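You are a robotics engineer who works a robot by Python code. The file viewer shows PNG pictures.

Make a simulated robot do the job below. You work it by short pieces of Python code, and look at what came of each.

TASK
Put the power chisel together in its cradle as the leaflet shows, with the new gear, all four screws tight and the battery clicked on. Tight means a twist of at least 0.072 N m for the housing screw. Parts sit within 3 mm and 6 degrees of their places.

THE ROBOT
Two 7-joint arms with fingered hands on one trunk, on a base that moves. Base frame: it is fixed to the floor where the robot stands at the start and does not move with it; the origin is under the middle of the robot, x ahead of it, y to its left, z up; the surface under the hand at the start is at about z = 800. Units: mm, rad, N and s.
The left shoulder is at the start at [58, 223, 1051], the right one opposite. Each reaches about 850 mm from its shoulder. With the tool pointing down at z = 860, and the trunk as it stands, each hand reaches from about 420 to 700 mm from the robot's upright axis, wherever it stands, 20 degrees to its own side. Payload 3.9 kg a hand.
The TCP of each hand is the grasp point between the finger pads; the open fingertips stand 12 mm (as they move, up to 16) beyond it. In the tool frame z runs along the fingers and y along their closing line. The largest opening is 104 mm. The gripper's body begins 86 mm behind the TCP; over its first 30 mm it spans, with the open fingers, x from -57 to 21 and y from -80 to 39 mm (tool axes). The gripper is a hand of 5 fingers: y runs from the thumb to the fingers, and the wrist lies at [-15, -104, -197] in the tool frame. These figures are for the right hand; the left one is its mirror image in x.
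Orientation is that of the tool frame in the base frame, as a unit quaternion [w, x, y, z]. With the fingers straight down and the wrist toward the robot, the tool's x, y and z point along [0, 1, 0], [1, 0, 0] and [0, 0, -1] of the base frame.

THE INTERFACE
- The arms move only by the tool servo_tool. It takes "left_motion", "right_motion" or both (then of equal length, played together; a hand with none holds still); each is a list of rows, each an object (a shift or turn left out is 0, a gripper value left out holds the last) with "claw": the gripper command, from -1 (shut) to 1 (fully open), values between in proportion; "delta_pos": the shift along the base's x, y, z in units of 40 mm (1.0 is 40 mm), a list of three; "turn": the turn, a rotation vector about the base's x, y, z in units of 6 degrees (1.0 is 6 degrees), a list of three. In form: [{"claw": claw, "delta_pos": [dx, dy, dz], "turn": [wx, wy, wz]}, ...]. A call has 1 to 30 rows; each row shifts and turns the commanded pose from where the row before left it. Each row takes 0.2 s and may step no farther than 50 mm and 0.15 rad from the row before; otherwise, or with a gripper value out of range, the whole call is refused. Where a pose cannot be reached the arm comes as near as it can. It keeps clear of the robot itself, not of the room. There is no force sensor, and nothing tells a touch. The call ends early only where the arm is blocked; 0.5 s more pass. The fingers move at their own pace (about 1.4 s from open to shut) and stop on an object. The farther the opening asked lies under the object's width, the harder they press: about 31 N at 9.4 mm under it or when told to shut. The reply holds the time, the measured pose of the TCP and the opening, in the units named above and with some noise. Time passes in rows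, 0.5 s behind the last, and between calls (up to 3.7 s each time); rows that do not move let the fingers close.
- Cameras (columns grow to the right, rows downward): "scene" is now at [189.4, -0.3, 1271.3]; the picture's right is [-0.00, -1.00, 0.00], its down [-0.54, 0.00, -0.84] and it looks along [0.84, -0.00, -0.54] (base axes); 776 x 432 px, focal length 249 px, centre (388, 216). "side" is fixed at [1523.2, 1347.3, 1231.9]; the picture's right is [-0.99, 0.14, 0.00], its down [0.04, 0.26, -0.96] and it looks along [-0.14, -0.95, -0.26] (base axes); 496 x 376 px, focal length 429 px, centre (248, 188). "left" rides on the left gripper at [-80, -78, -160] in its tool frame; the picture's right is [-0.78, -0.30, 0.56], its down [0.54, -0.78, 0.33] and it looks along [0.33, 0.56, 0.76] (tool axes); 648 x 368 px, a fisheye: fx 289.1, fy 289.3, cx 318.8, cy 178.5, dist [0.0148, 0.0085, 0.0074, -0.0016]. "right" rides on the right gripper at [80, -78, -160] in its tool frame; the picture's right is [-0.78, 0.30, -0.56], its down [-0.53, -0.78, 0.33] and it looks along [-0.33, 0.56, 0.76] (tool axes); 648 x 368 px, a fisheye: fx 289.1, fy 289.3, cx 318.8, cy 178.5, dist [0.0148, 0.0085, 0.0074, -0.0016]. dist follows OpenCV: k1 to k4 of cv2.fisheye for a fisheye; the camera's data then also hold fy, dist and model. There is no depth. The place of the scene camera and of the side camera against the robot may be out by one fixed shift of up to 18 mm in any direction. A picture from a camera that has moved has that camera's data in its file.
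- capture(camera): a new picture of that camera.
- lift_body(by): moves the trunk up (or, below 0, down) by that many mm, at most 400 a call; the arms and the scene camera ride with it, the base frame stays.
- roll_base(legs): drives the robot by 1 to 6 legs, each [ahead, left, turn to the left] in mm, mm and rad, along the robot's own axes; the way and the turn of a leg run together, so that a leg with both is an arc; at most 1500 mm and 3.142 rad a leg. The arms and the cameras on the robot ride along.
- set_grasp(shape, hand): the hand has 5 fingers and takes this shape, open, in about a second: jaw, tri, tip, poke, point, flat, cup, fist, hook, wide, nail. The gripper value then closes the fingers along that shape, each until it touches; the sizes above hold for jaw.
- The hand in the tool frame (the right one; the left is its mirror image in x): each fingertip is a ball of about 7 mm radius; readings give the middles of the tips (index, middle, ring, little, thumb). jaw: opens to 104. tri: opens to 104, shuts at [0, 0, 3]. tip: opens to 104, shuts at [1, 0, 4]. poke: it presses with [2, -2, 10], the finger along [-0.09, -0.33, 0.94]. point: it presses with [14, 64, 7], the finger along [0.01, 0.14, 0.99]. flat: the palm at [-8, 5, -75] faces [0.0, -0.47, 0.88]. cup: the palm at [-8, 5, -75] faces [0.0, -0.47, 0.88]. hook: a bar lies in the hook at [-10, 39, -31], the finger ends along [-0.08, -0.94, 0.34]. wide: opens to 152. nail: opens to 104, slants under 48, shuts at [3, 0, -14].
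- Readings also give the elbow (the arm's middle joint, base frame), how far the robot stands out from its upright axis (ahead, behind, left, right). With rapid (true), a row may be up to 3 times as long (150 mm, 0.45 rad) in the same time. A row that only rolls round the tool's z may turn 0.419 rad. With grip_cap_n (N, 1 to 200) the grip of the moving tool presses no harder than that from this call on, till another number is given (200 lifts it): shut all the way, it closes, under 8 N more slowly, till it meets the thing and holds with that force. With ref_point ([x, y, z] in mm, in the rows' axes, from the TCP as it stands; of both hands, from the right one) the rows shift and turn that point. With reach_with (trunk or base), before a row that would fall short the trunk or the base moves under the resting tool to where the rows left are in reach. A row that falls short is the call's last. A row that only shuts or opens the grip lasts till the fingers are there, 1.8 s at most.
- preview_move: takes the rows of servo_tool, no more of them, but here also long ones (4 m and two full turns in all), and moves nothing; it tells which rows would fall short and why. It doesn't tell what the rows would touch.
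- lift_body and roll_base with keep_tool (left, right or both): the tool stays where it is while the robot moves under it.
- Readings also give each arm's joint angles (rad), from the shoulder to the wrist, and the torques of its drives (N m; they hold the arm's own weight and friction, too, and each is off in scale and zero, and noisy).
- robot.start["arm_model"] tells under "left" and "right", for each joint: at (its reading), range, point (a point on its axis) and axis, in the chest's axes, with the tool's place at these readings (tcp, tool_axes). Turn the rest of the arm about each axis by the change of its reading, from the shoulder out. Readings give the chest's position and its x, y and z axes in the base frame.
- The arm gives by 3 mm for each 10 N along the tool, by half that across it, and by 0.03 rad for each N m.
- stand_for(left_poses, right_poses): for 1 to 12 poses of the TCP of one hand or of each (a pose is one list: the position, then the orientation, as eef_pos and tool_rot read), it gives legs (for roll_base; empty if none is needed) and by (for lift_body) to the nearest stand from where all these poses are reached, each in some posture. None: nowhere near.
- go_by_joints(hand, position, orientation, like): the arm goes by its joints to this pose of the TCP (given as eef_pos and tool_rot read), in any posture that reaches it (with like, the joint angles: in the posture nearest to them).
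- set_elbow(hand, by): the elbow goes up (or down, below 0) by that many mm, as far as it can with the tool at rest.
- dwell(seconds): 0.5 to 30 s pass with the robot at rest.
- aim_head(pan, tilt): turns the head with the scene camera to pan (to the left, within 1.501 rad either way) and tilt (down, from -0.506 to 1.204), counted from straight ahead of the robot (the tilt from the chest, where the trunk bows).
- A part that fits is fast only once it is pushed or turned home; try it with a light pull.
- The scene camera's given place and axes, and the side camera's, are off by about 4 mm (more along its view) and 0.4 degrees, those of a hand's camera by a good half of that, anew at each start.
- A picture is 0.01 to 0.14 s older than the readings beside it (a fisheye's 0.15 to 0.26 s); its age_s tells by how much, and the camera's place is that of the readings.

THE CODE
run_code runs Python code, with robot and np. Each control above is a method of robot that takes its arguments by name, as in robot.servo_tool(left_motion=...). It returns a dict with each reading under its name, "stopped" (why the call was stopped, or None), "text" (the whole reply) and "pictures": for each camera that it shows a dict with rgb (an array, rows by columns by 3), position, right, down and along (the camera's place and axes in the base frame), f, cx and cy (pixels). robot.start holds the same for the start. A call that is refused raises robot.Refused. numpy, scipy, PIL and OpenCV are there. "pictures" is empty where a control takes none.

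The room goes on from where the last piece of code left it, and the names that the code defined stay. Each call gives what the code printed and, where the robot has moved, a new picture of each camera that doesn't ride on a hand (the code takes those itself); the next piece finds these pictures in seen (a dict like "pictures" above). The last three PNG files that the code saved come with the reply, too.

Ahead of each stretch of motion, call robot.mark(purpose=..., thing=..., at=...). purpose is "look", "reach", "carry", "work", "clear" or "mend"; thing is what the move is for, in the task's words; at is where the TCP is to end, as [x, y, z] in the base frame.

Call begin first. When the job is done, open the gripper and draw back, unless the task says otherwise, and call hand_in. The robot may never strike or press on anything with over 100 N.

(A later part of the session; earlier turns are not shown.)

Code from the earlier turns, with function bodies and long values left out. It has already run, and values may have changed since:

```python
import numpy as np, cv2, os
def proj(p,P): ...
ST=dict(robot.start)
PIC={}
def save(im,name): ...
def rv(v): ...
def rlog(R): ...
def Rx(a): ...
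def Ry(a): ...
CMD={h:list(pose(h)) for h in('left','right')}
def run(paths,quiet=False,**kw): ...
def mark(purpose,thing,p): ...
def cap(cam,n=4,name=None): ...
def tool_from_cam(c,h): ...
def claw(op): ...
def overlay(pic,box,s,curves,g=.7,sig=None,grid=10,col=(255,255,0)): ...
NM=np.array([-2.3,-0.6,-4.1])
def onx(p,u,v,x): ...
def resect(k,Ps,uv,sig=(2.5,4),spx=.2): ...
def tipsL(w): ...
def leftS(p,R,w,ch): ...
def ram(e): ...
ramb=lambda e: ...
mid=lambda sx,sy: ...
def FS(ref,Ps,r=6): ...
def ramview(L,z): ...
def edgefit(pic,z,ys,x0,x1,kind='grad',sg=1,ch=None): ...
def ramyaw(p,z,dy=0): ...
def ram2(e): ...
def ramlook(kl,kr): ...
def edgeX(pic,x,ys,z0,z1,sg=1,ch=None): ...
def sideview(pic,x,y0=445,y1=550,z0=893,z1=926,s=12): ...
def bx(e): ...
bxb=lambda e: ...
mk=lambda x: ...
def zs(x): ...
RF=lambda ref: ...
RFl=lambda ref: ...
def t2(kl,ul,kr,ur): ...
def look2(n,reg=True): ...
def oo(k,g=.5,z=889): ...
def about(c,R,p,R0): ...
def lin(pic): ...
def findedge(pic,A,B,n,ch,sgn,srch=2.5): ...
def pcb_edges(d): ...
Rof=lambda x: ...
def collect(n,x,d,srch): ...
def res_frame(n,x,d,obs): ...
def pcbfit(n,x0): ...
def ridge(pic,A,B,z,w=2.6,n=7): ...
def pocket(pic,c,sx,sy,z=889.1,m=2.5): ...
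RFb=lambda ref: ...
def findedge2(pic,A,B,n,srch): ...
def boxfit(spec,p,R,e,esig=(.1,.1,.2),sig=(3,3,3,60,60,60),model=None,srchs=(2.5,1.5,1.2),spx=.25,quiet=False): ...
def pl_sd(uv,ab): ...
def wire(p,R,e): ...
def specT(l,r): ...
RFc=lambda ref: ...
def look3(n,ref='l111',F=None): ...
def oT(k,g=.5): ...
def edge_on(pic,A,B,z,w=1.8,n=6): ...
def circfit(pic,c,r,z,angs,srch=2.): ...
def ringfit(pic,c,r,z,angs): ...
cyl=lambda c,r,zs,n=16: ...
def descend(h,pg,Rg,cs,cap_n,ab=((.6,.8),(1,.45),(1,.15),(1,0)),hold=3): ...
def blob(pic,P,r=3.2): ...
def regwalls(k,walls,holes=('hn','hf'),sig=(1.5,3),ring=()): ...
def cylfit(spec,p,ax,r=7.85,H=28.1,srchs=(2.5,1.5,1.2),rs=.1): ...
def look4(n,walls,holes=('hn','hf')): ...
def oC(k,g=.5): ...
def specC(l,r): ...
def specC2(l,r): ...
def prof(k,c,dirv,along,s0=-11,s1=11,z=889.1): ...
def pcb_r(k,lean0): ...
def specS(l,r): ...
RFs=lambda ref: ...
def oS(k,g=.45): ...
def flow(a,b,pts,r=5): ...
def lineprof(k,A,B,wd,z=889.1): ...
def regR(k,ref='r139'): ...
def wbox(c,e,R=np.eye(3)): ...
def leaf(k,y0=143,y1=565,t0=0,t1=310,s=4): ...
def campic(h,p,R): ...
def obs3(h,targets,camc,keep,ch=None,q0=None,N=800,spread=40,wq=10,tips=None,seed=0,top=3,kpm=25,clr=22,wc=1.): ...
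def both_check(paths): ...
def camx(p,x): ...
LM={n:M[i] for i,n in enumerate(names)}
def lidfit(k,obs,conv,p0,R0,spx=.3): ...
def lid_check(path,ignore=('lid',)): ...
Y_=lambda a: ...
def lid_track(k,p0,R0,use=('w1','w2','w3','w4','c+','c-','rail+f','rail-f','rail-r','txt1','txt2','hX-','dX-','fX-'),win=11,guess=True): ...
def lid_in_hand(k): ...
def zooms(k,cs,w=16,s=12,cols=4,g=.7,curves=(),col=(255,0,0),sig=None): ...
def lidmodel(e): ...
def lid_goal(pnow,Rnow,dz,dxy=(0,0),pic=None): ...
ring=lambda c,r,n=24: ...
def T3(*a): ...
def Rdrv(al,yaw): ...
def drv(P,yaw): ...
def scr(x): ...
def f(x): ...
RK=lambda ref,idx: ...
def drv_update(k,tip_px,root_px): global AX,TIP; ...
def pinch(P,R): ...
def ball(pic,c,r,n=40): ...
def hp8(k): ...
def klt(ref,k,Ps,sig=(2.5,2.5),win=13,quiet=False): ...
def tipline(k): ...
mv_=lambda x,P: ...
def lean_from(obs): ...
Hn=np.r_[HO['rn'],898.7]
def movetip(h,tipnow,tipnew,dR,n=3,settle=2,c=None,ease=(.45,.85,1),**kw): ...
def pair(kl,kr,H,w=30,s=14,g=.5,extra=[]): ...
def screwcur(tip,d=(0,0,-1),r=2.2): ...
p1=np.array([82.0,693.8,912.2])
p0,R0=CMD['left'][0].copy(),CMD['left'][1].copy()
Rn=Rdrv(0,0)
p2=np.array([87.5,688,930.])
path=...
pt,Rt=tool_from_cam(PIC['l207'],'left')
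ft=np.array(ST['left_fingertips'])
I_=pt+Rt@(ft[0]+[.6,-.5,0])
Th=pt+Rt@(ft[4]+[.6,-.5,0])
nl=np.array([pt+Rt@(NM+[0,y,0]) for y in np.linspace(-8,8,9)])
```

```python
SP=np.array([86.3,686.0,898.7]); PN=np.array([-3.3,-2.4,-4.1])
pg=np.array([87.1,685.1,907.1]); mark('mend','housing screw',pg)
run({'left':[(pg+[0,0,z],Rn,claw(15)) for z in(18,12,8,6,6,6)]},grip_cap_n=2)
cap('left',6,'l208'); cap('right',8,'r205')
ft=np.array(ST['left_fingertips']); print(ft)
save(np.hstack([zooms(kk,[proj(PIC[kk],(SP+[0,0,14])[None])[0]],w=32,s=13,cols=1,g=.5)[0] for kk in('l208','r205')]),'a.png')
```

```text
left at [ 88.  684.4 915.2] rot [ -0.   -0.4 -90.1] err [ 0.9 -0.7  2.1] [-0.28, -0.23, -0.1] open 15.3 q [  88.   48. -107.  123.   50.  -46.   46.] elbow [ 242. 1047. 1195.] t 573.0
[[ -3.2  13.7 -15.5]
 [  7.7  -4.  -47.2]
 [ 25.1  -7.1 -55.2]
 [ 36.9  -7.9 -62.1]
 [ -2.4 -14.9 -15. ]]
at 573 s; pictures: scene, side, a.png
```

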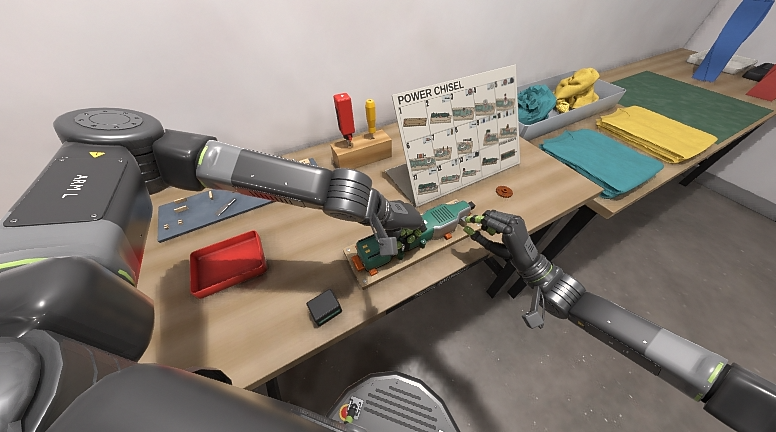

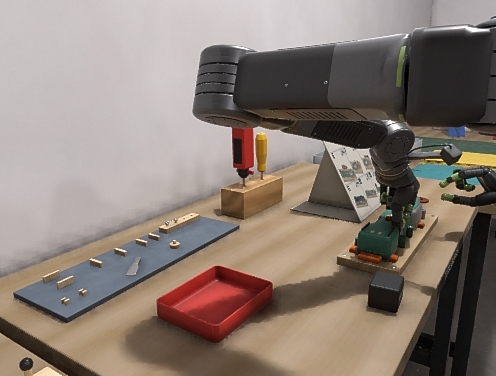

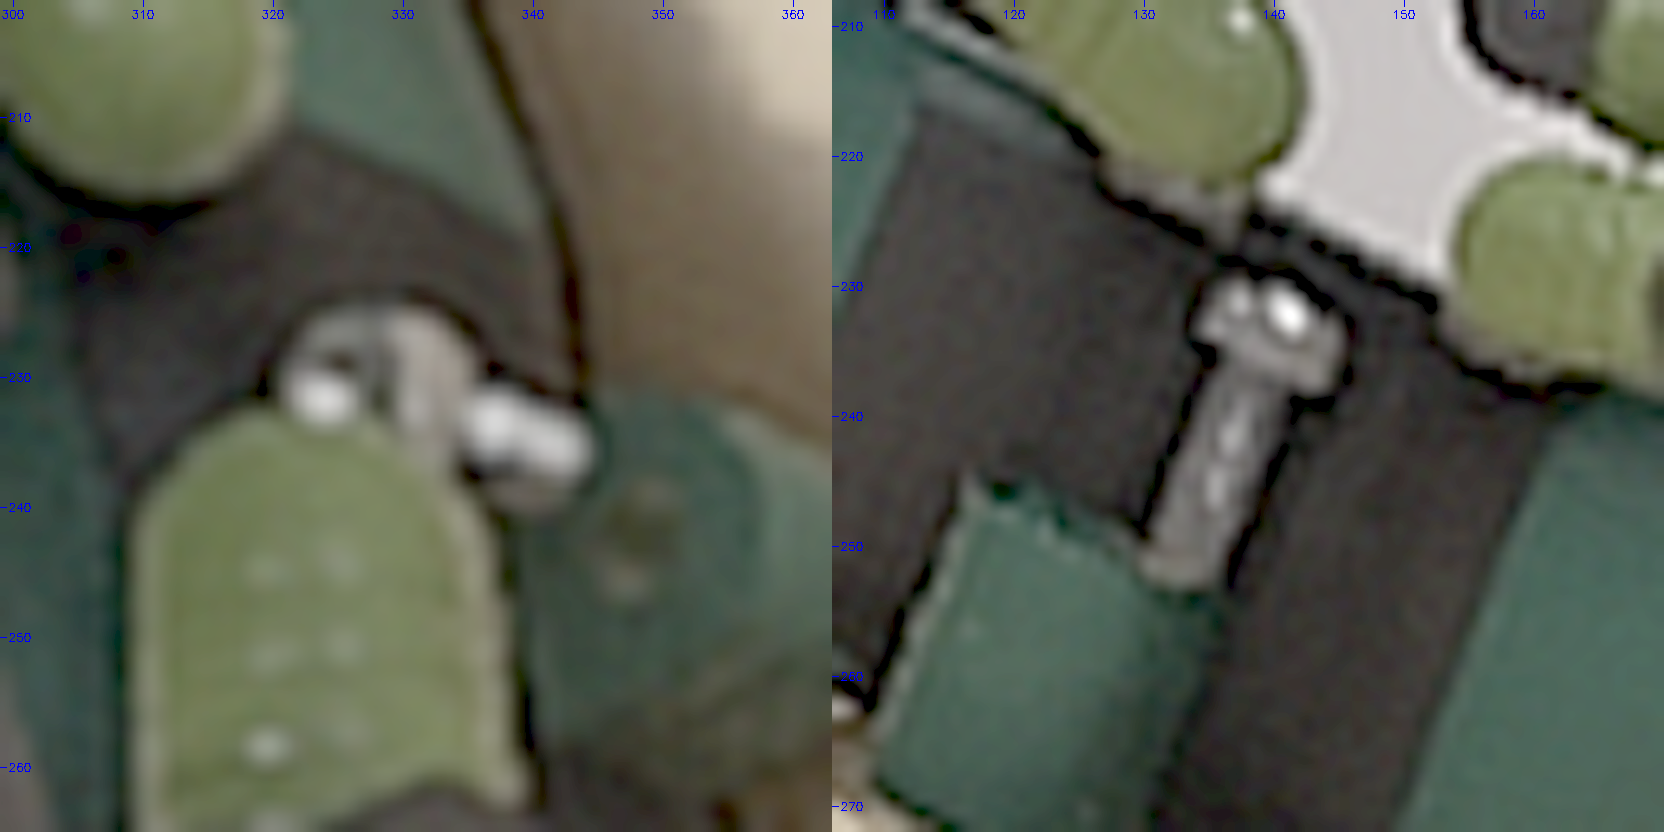

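```python
cap('side',8,'d33')
resect('l208',[Hn],[(347.5,242.2)],sig=(2,1.2)); resect('r205',[Hn,SP+[0,0,18.4]],[(125.2,249.4),(139.6,233.6)],sig=(2,1.2))
pt,Rt=tool_from_cam(PIC['l208'],'left'); print('tool',pt,CMD['left'][0])
save(np.hstack([overlay(PIC['l208'],(230,110,390,290),5,[],g=.55),overlay(PIC['r205'],(80,120,260,300),5,[],g=.55)]),'a.png')
save(overlay(PIC['d33'],(370,170,440,250),12,[],g=.6),'b.png')
print(type(LM), LM.keys() if isinstance(LM,dict) else len(LM))
```

```text
resect [-0.1  0.7 -0.3  0.1  0.   0. ] [[0.0, 0.0]]
resect [-0.4 -1.4 -1.5 -0.1  0.1 -0.1] [[-0.1, 0.1], [0.1, -0.1]]
tool [ 89.8 683.5 916.5] [ 87.1 685.1 913.1]
<class 'dict'> dict_keys(['hX+', 'hX-', 'dX+', 'dX-', 'w1', 'w2', 'w3', 'w4', 'c+', 'c-', 'rail+f', 'rail-f', 'rail+r', 'rail-r', 'txt1', 'txt2', 'txt3', 'txt4', 'fX+', 'fX-'])
at 573 s; pictures: a.png, b.png
```

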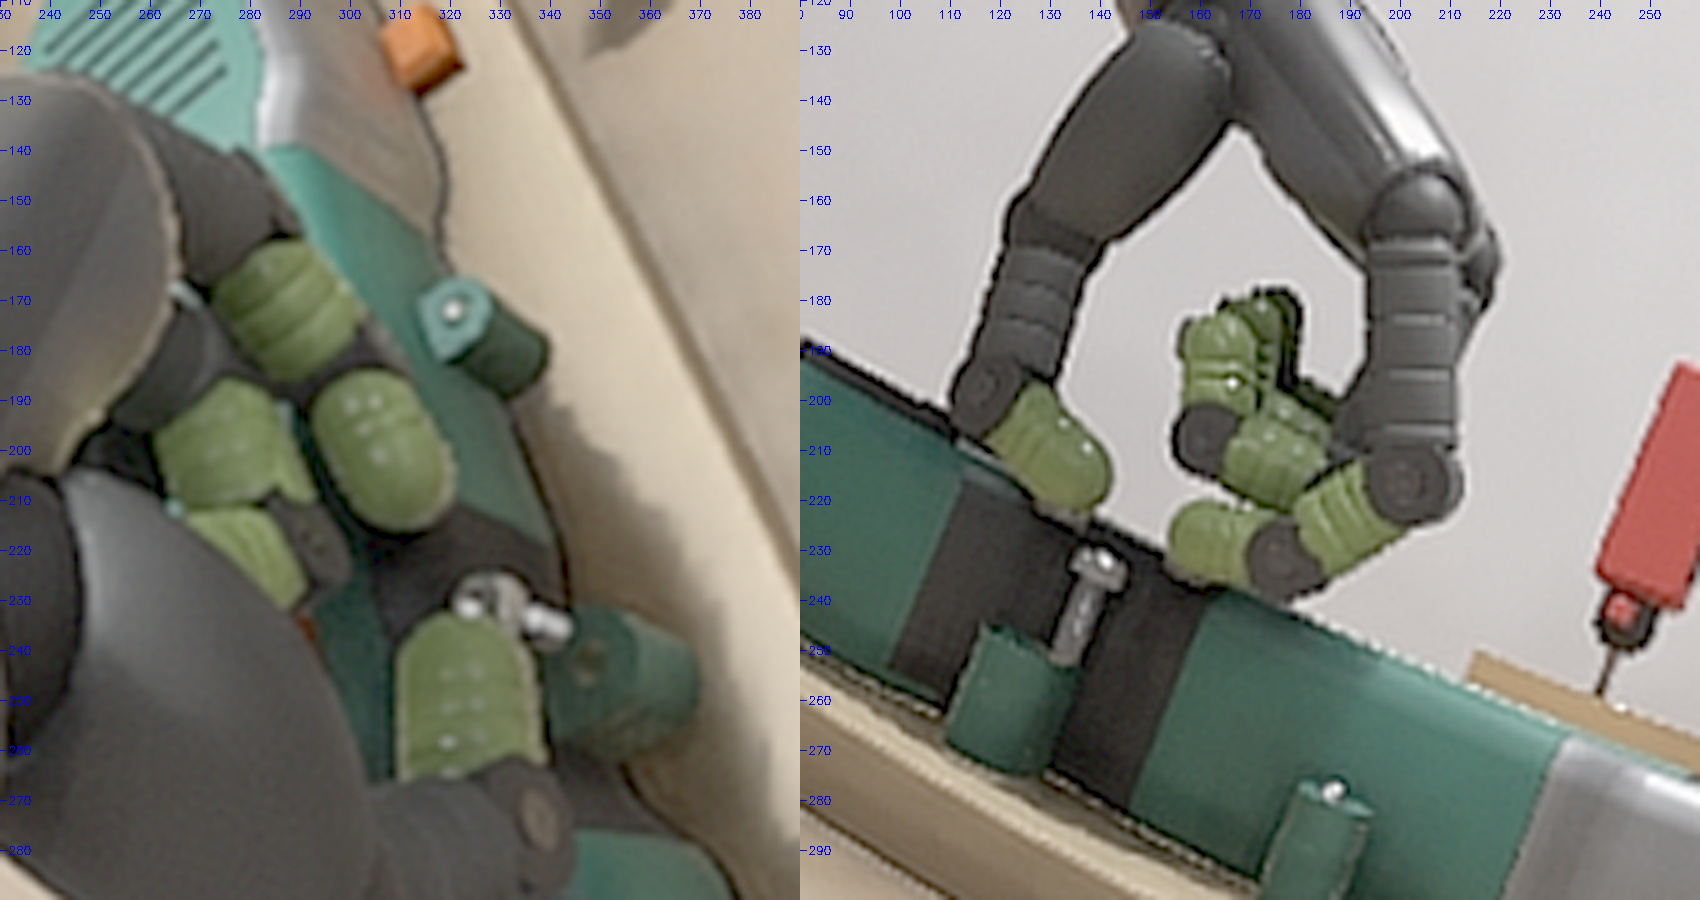

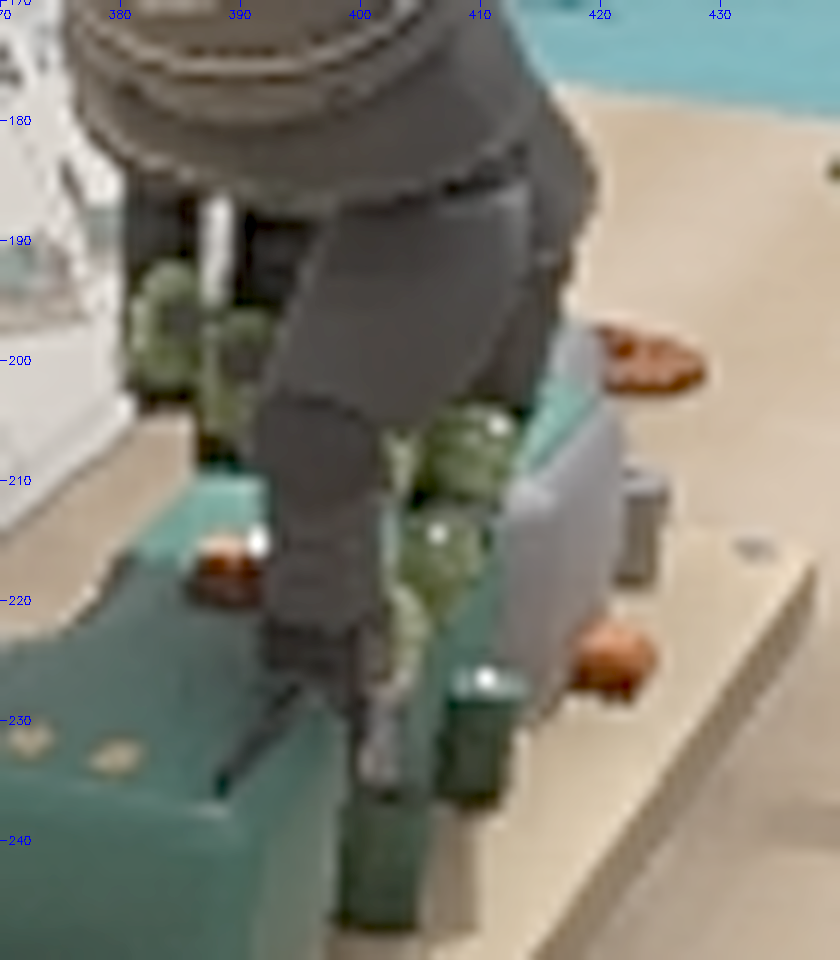

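```python
pg=np.array([85.5,686.5,906.2]); mark('mend','housing screw',pg)
run({'left':[(pg+[0,0,z],Rn,claw(15)) for z in(6,3.5,1,0,0)]},grip_cap_n=2)
cap('left',6,'l209'); cap('right',8,'r206')
ft=np.array(ST['left_fingertips']); print(ft)
save(np.hstack([zooms(kk,[proj(PIC[kk],(SP+[0,0,14])[None])[0]],w=32,s=13,cols=1,g=.5)[0] for kk in('l209','r206')]),'a.png')
```

```text
left at [ 83.9 685.6 912. ] rot [  0.3   0.1 -90.2] err [-1.6 -0.9  5.8] [0.3, -0.13, -0.21] open 14.2 q [  87.   47. -107.  122.   50.  -46.   47.] elbow [ 241. 1043. 1194.] t 574.2
[[ -2.6  15.1 -13.5]
 [  7.9  -3.2 -46.6]
 [ 25.1  -7.1 -55.2]
 [ 36.9  -7.9 -62.1]
 [ -2.4 -14.9 -15. ]]
at 574 s; pictures: scene, side, a.png
```

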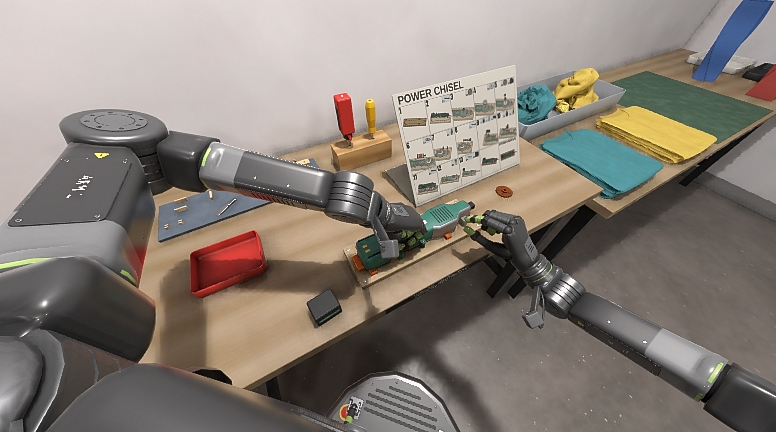

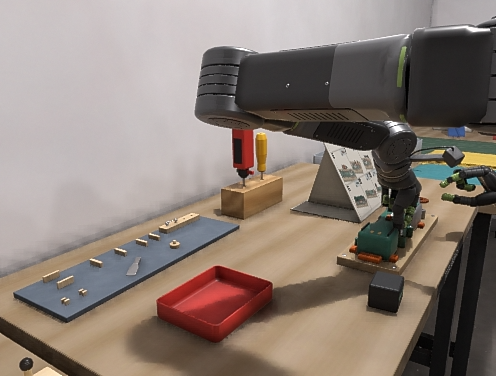

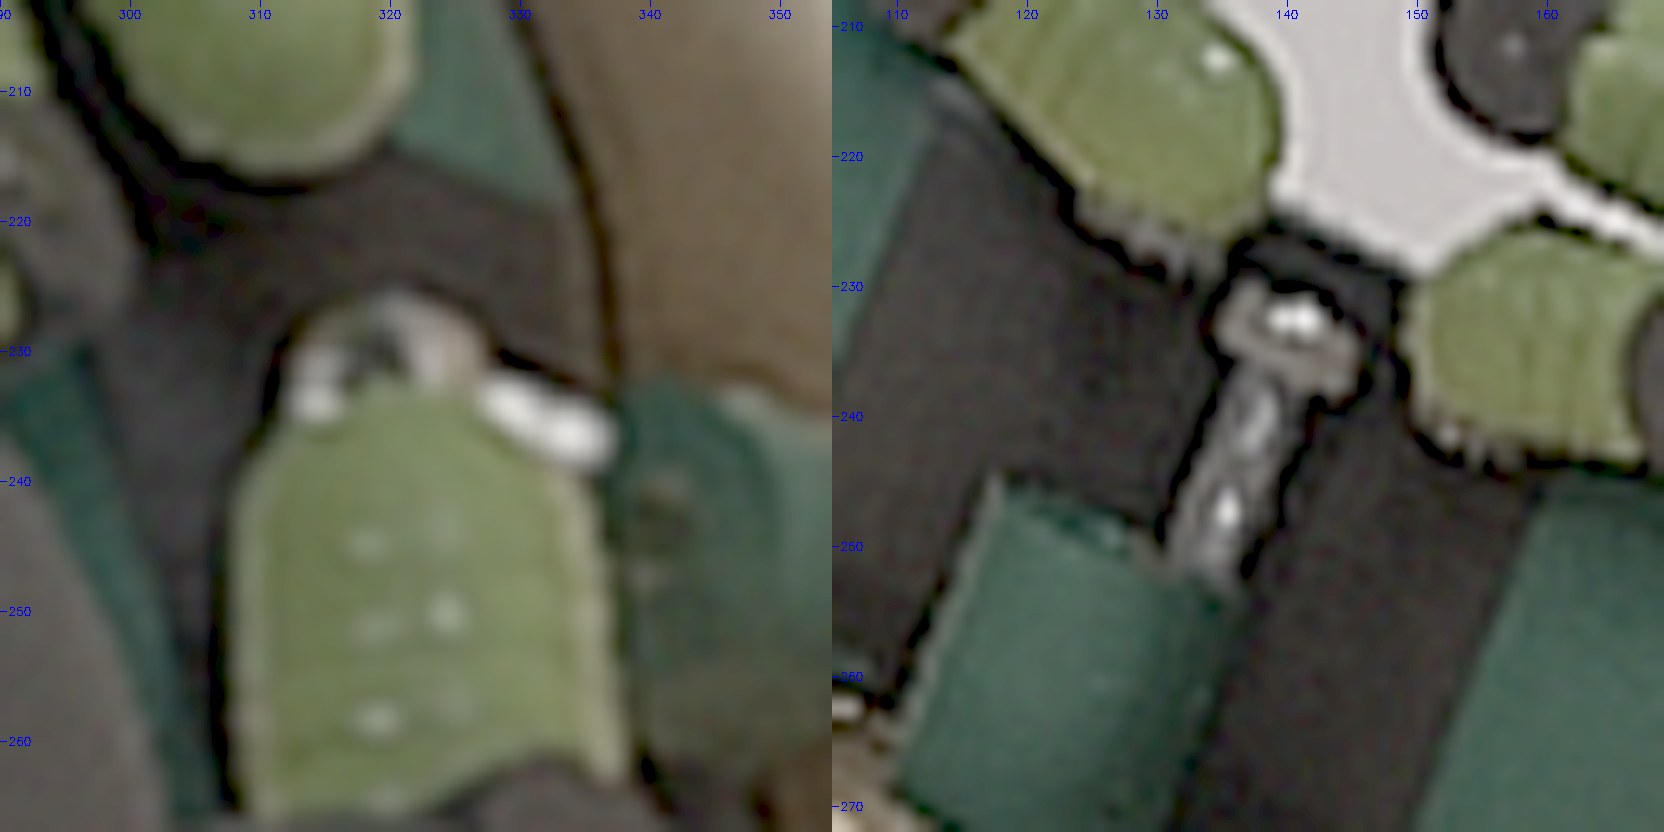

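```python
p0=CMD['left'][0].copy(); pg=np.array([86.5,686.8,907.0]); R9=Rx(9)@Rn; mark('mend','housing screw',pg)
run({'left':[(np.array([86.0,686.8,910.]),Rx(2)@Rn,claw(15)),(np.array([86.4,686.8,910.]),Rx(6)@Rn,claw(15)),(pg+[0,0,1.5],R9,claw(15)),(pg,R9,claw(15)),(pg,R9,claw(15)),(pg,R9,claw(15))]},grip_cap_n=2)
cap('left',6,'l210'); cap('right',8,'r207')
ft=np.array(ST['left_fingertips']); print(ft)
save(np.hstack([zooms(kk,[proj(PIC[kk],(SP+[0,0,14])[None])[0]],w=32,s=13,cols=1,g=.5)[0] for kk in('l210','r207')]),'a.png')
```

```text
left at [ 87.1 686.3 907.7] rot [  7.1   6.6 -89.9] err [ 0.6 -0.5  0.7] [-0.27, -0.32, -0.14] open 15.3 q [  92.   42. -110.  118.   62.  -50.   42.] elbow [ 241. 1017. 1212.] t 575.5
[[ -2.6  15.1 -13.5]
 [  8.5  -3.4 -47. ]
 [ 25.1  -7.1 -55.2]
 [ 36.9  -7.9 -62.1]
 [ -3.3 -16.4 -15. ]]
at 576 s; pictures: scene, side, a.png
```

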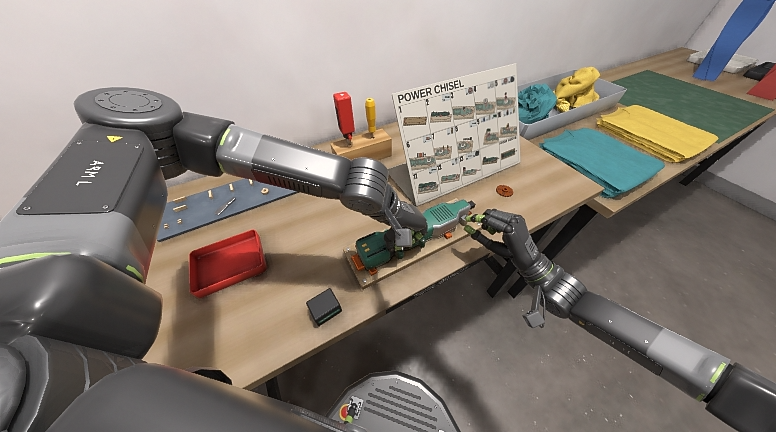

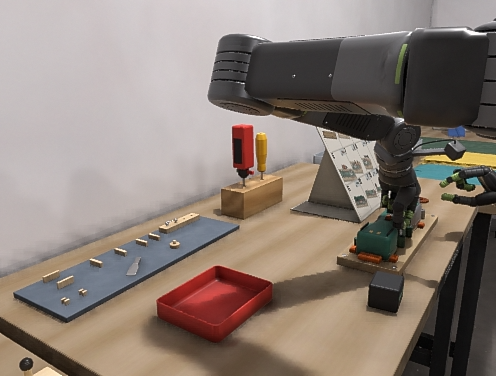

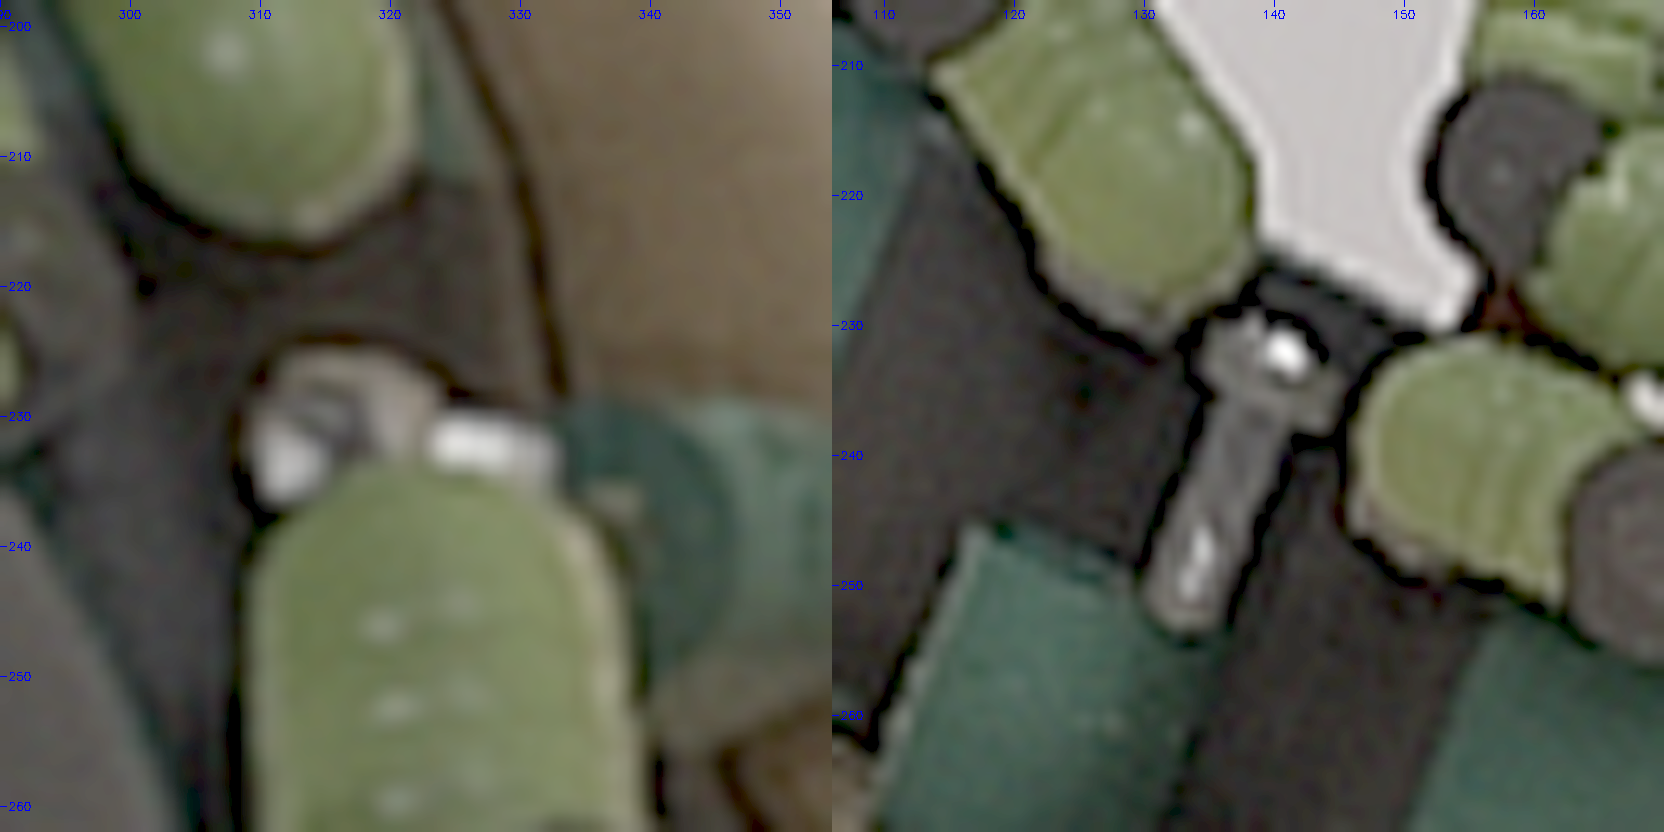

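```python
resect('l210',[SP+[0,0,18.4]],[(316.6,231.0)],sig=(2,1.2))
pt,Rt=tool_from_cam(PIC['l210'],'left'); print('tool',pt,CMD['left'][0]); print('head in tool',Rt.T@(SP+[0,0,18.4]-pt),'tip',Rt.T@(SP-pt))
save(overlay(PIC['l210'],(295,205,350,255),18,screwcur(SP,r=2.5)+[ring(Hn,3),ring(SP+[0,0,16.2],4.75),ring(SP+[0,0,19],4.75)],g=.5,col=(255,0,0)),'a.png')
```

```text
resect [-1.7 -0.1 -0.7  0.   0.1 -0. ] [[0.0, -0.0]]
tool [ 86.5 685.2 908.1] [ 86.5 686.8 907. ]
head in tool [-0.2 -2.2 -8.8] tip [-0.3  0.6  9.4]
at 576 s; pictures: a.png
```

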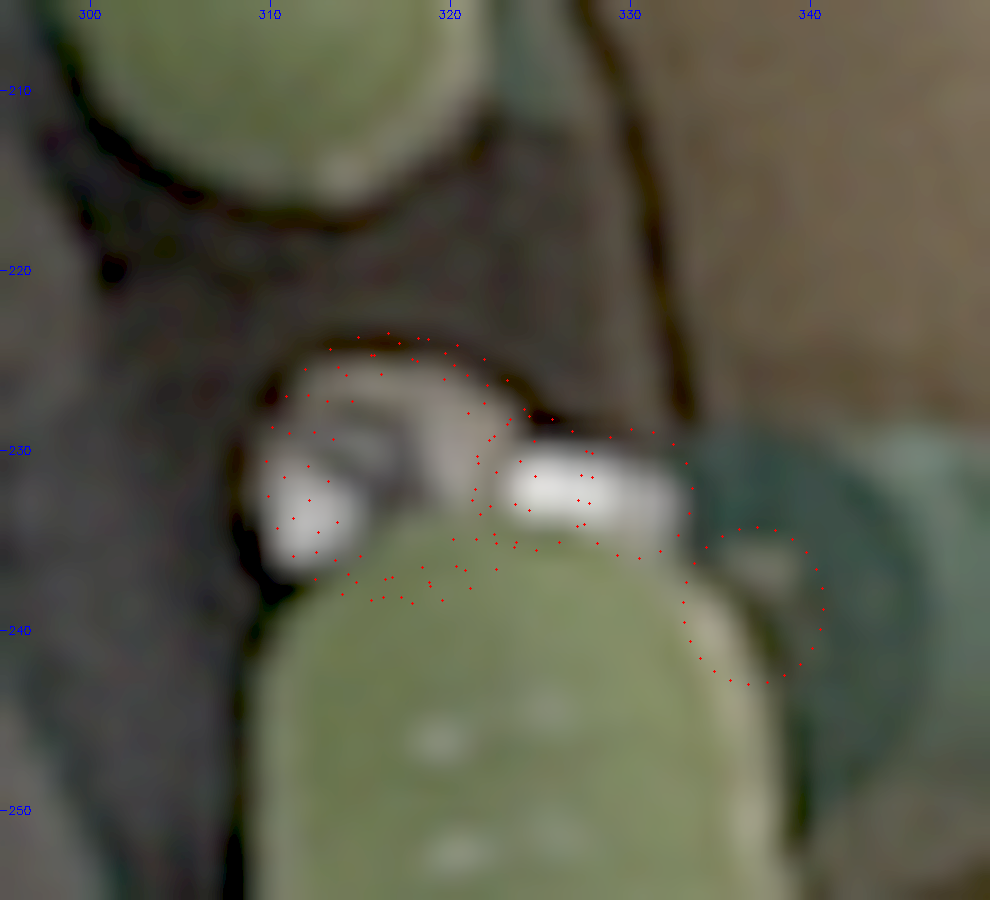

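```python
pg=CMD['left'][0]+[2.6,0,-0.3]; mark('mend','housing screw',pg)
run({'left':[(pg,R9,claw(15))]*3},grip_cap_n=2)
cap('left',6,'l211'); cap('right',8,'r208')
ft=np.array(ST['left_fingertips']); print(ft)
save(np.hstack([zooms(kk,[proj(PIC[kk],(SP+[0,0,14])[None])[0]],w=32,s=13,cols=1,g=.5)[0] for kk in('l211','r208')]),'a.png')
```

```text
left at [ 87.  686.2 907.8] rot [  7.1   6.8 -89.9] err [-2.1 -0.6  1.1] [-0.2, -0.17, -0.13] open 14.9 q [  92.   42. -110.  118.   62.  -50.   42.] elbow [ 241. 1017. 1212.] t 576.2
[[ -2.6  15.1 -13.5]
 [  8.5  -3.4 -47. ]
 [ 25.1  -7.1 -55.2]
 [ 36.9  -7.9 -62.1]
 [ -3.4 -14.5 -14.5]]
at 576 s; pictures: scene, side, a.png
```

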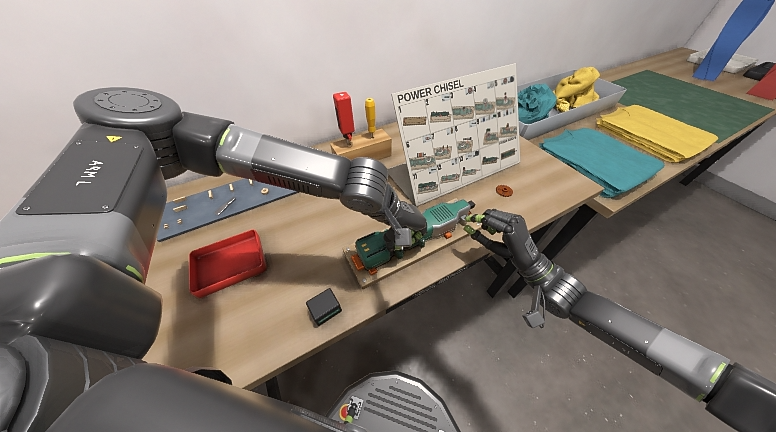

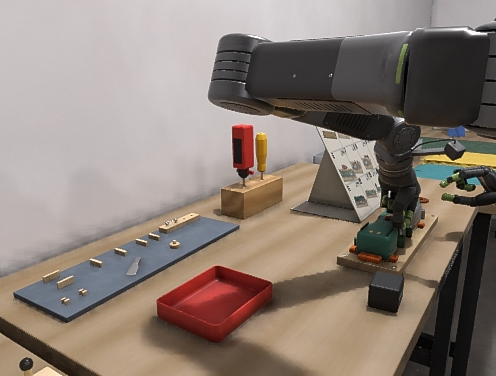

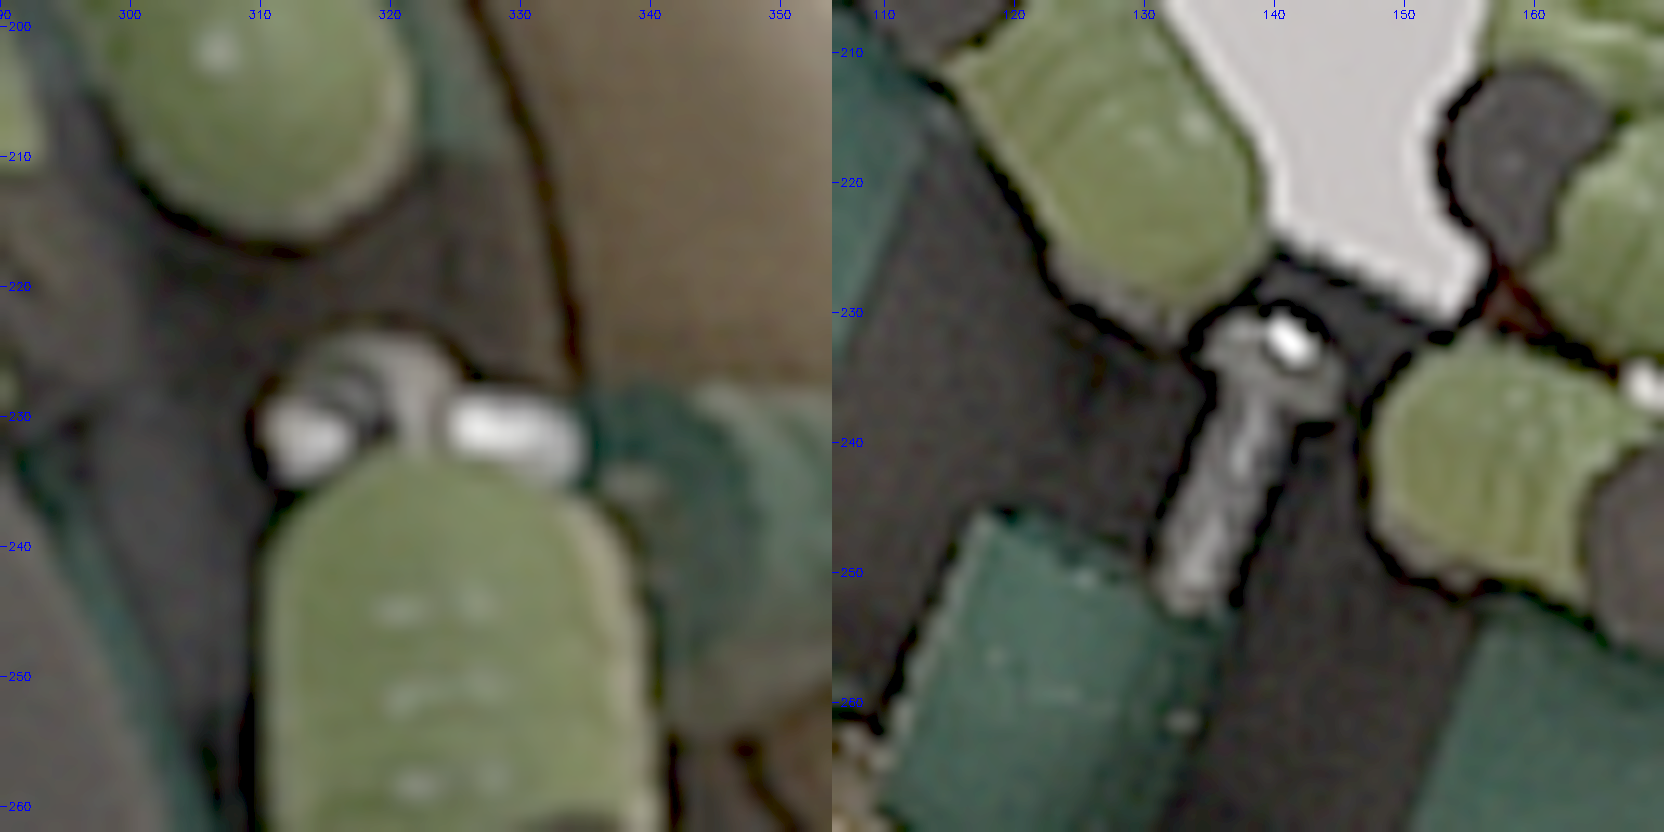

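```python
BM=np.array([-3.3,-1,-14.]); c=CMD['left'][0]+R9@BM+[0,0.3,0]
path=[(c-Ry(-a)@R9@BM,Ry(-a)@R9,claw(15)) for a in(3,7,10,10,10)]
mark('mend','housing screw',path[-1][0]); run({'left':path},grip_cap_n=2)
cap('left',6,'l212'); cap('right',8,'r209')
ft=np.array(ST['left_fingertips']); print(ft)
resect('l212',[SP+[0,0,18.4]],[proj(PIC['l212'],(SP+[0,0,18.4])[None])[0]])
save(np.hstack([zooms(kk,[proj(PIC[kk],(SP+[0,0,14])[None])[0]],w=32,s=13,cols=1,g=.5)[0] for kk in('l212','r209')]),'a.png')
```

```text
left at [ 88.2 687.5 907.9] rot [ 14.7  -1.2 -89.2] err [-3.3  0.4  0.4] [-0.36, -0.1, -0.49] open 15.0 q [  92.   39. -111.  122.   51.  -59.   49.] elbow [ 240.  994. 1214.] t 577.4
[[ -2.7  15.3 -13.6]
 [  8.5  -3.4 -47. ]
 [ 25.1  -7.1 -55.2]
 [ 36.9  -7.9 -62.1]
 [ -3.4 -14.5 -14.5]]
resect [0. 0. 0. 0. 0. 0.] [[0.0, 0.0]]
at 577 s; pictures: scene, side, a.png
```

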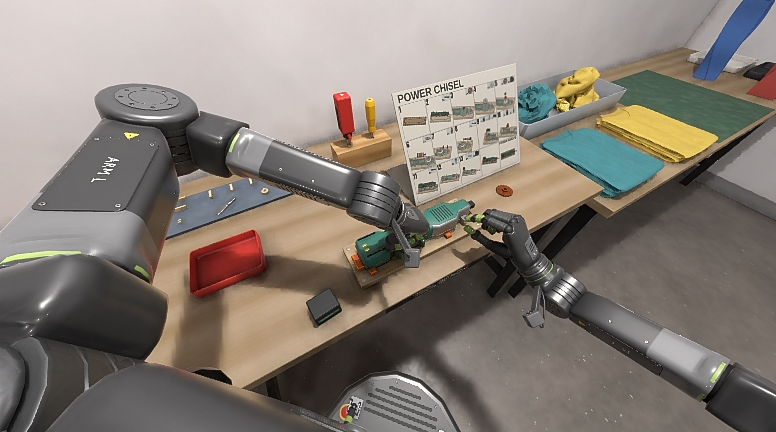

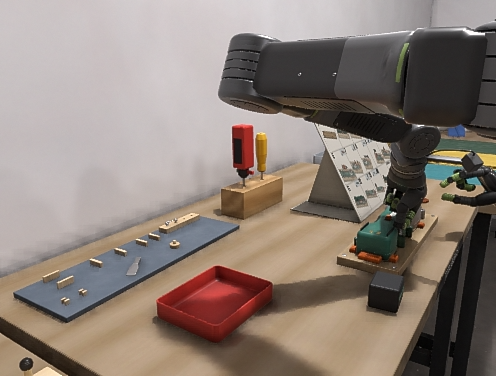

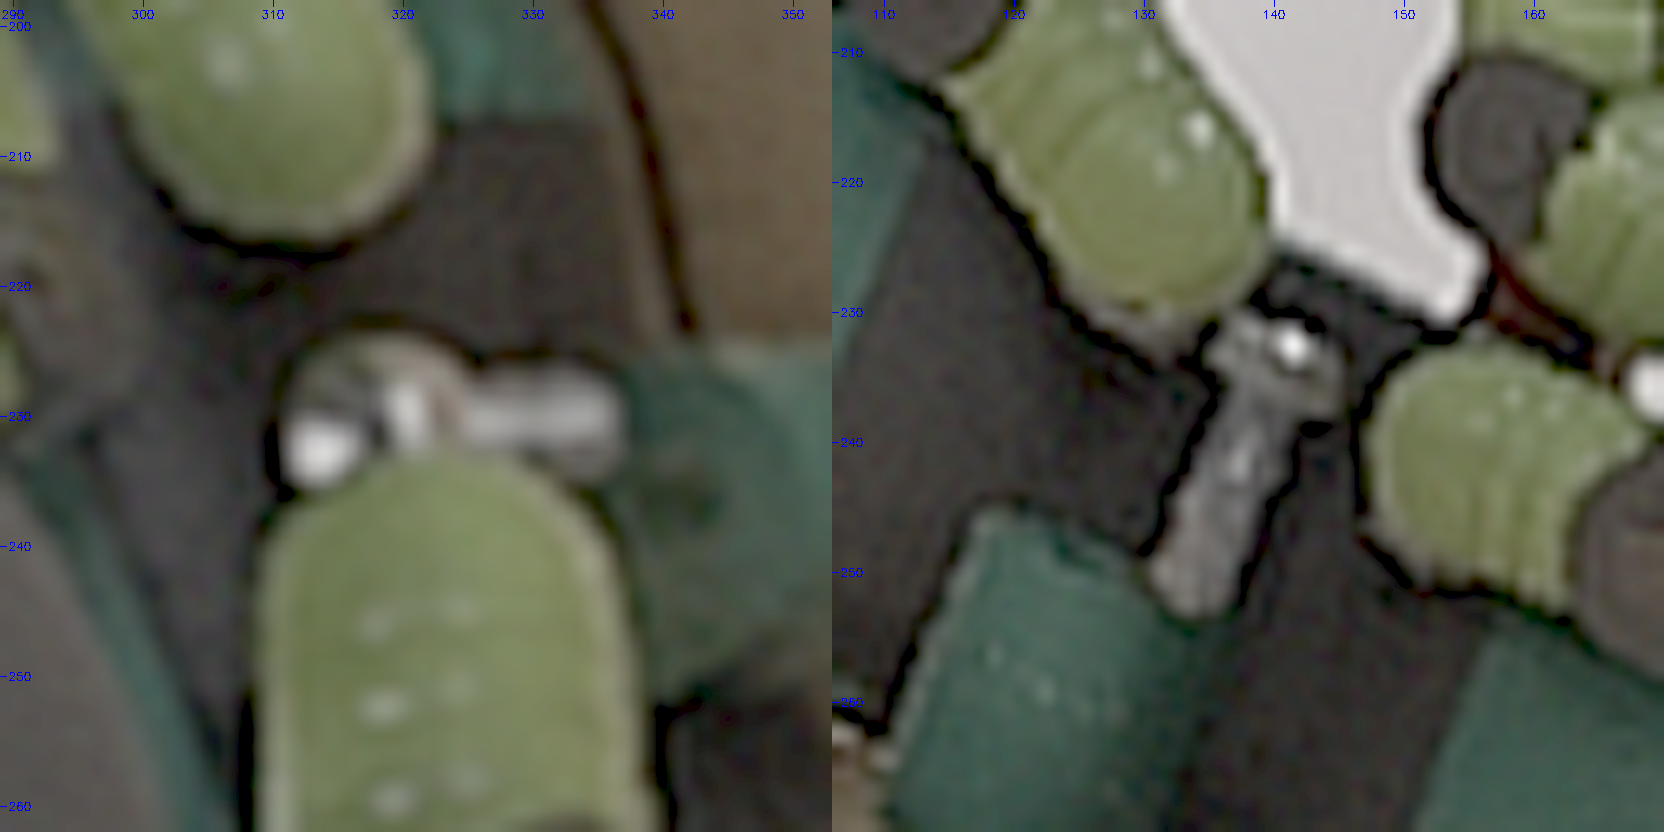

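```python
resect('l211',[SP+[0,0,18.4]],[(317.6,230.3)],sig=(2,1.2)); resect('l212',[SP+[0,0,18.4]],[(318.0,230.6)],sig=(2,1.2)); resect('l209',[SP+[0,0,18.4]],[(319.6,231.6)],sig=(2,1.2))
for kr,uh in(('r206',(140.2,234.0)),('r207',(139.6,233.7)),('r208',(139.9,233.9)),('r209',(140.1,233.9))): resect(kr,[SP+[0,0,18.4]],[uh],sig=(2,1.2))
for kl,kr,ut,ui in(('l207','r204',(140.3,208.8),(157.5,217.5)),('l208','r205',(136.5,227.3),(152.8,233.6)),('l209','r206',(133.8,228.8),(149.8,240)),('l210','r207',(131.8,230.6),(146.2,243.6)),('l211','r208',(132.5,232.2),(147.3,245.5)),('l212','r209',(132.5,233),(147,247))):
    pt,Rt=tool_from_cam(PIC[kl],'left'); out=[]
    for uv,xt in((ut,0.5),(ui,-6.5)):
        c=PIC[kr]['position']; d=onx(PIC[kr],*uv,86)-c; ct=Rt.T@(c-pt); dt=Rt.T@d; out.append((ct+dt*(xt-ct[0])/dt[0]).round(1))
    print(kl,pt.round(1),out,'head',(Rt.T@(SP+[0,0,18.4]-pt)).round(1))
print(np.round([LM[k_] for k_ in LM],1).tolist())
```

```text
resect [-0.9  0.  -0.5  0.   0.1 -0. ] [[0.0, -0.0]]
resect [ 0.4 -0.3  0.4 -0.  -0.  -0. ] [[-0.0, -0.0]]
resect [ 1.   1.5 -0.1  0.1 -0.   0.1] [[-0.0, 0.0]]
resect [ 0.  -0.2 -1.6 -0.1  0.1 -0. ] [[-0.0, 0.0]]
resect [ 0.1 -0.1  1.   0.  -0.1 -0. ] [[0.0, -0.0]]
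resect [ 0.1 -0.2  0.3  0.  -0.  -0. ] [[0.0, -0.0]]
resect [ 0.2 -0.3  0.2  0.  -0.  -0. ] [[0.0, -0.0]]
l207 [ 90.  686.5 931.4] [array([  0.5, -11.1,  -5.6]), array([-6.5, 11.8, -5.1])] head [-3.7  0.5 14.3]
l208 [ 89.8 683.5 916.5] [array([ 0.5, -9.9, -4.1]), array([-6.5, 11. , -5.8])] head [-3.5 -2.5 -0.6]
l209 [ 86.7 683.9 911.4] [array([  0.5, -10.6,  -7.1]), array([-6.5, 11.6, -5.2])] head [-0.4 -2.1 -5.7]
l210 [ 86.5 685.2 908.1] [array([  0.5, -10.8,  -6.6]), array([-6.5, 10.9, -6.2])] head [-0.2 -2.2 -8.8]
l211 [ 87.2 685.3 908.4] [array([ 0.5, -9.9, -5.5]), array([-6.5, 12.3, -5. ])] head [-0.9 -2.  -8.5]
l212 [ 89.5 684.6 907.8] [array([  0.5, -11.1,  -5.1]), array([-6.5, 10.9, -5. ])] head [-1.5 -2.8 -9.4]
[[83.5, 692.3, 898.7], [147.3, 692.6, 898.7], [82.9, 629.3, 898.7], [152.7, 749.4, 898.8], [109.4, 687.6, 923.8], [121.7, 687.7, 923.8], [121.9, 673.4, 924.0], [109.6, 673.2, 923.9], [108.0, 764.1, 923.4], [122.0, 764.2, 923.6], [90.7, 727.6, 927.8], [139.7, 728.1, 927.7], [90.1, 771.2, 928.2], [139.7, 771.6, 928.0], [110.9, 656.0, 924.1], [121.1, 656.0, 924.1], [121.9, 603.3, 923.9], [111.5, 602.9, 924.6], [89.4, 496.2, 898.7], [144.3, 496.8, 898.7]]
at 577 s; pictures: none, as the robot has not moved
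```

```python
NE=np.array([-3,-2.3,-5.6]); Rg=Ry(-20)@Rx(6)@Rn
pg=np.array([87.0,686.0,916.6])-Rg@NE-[2.0,-1.9,0.6]; print(pg,CMD['left'][0])
p0,R0=CMD['left'][0].copy(),CMD['left'][1].copy(); w=rlog(Rg@R0.T)
mark('mend','housing screw',pg)
run({'left':[(p0+(pg-p0)*a,rv(w*b)@R0,claw(15)) for a,b in((.5,.3),(.85,.7),(1,1),(1,1),(1,1))]},grip_cap_n=2)
cap('left',6,'l213'); cap('right',8,'r210')
ft=np.array(ST['left_fingertips']); print(ft)
save(np.hstack([zooms(kk,[proj(PIC[kk],(SP+[0,0,14])[None])[0]],w=32,s=13,cols=1,g=.5)[0] for kk in('l213','r210')]),'a.png')
```

```text
[ 89.8 686.2 911.6] [ 91.5 687.1 907.5]
left at [ 90.5 685.4 910.1] rot [ 20.5 -11.2 -88. ] err [ 0.7 -0.8 -1.5] [0.02, -0.21, -0.19] open 15.5 q [  92.   36. -112.  126.   39.  -69.   56.] elbow [ 233.  976. 1207.] t 578.5
[[ -2.7  15.3 -13.6]
 [  8.5  -3.4 -47. ]
 [ 25.1  -7.1 -55.2]
 [ 36.9  -7.9 -62.1]
 [ -3.4 -14.5 -14.5]]
at 578 s; pictures: scene, side, a.png
```

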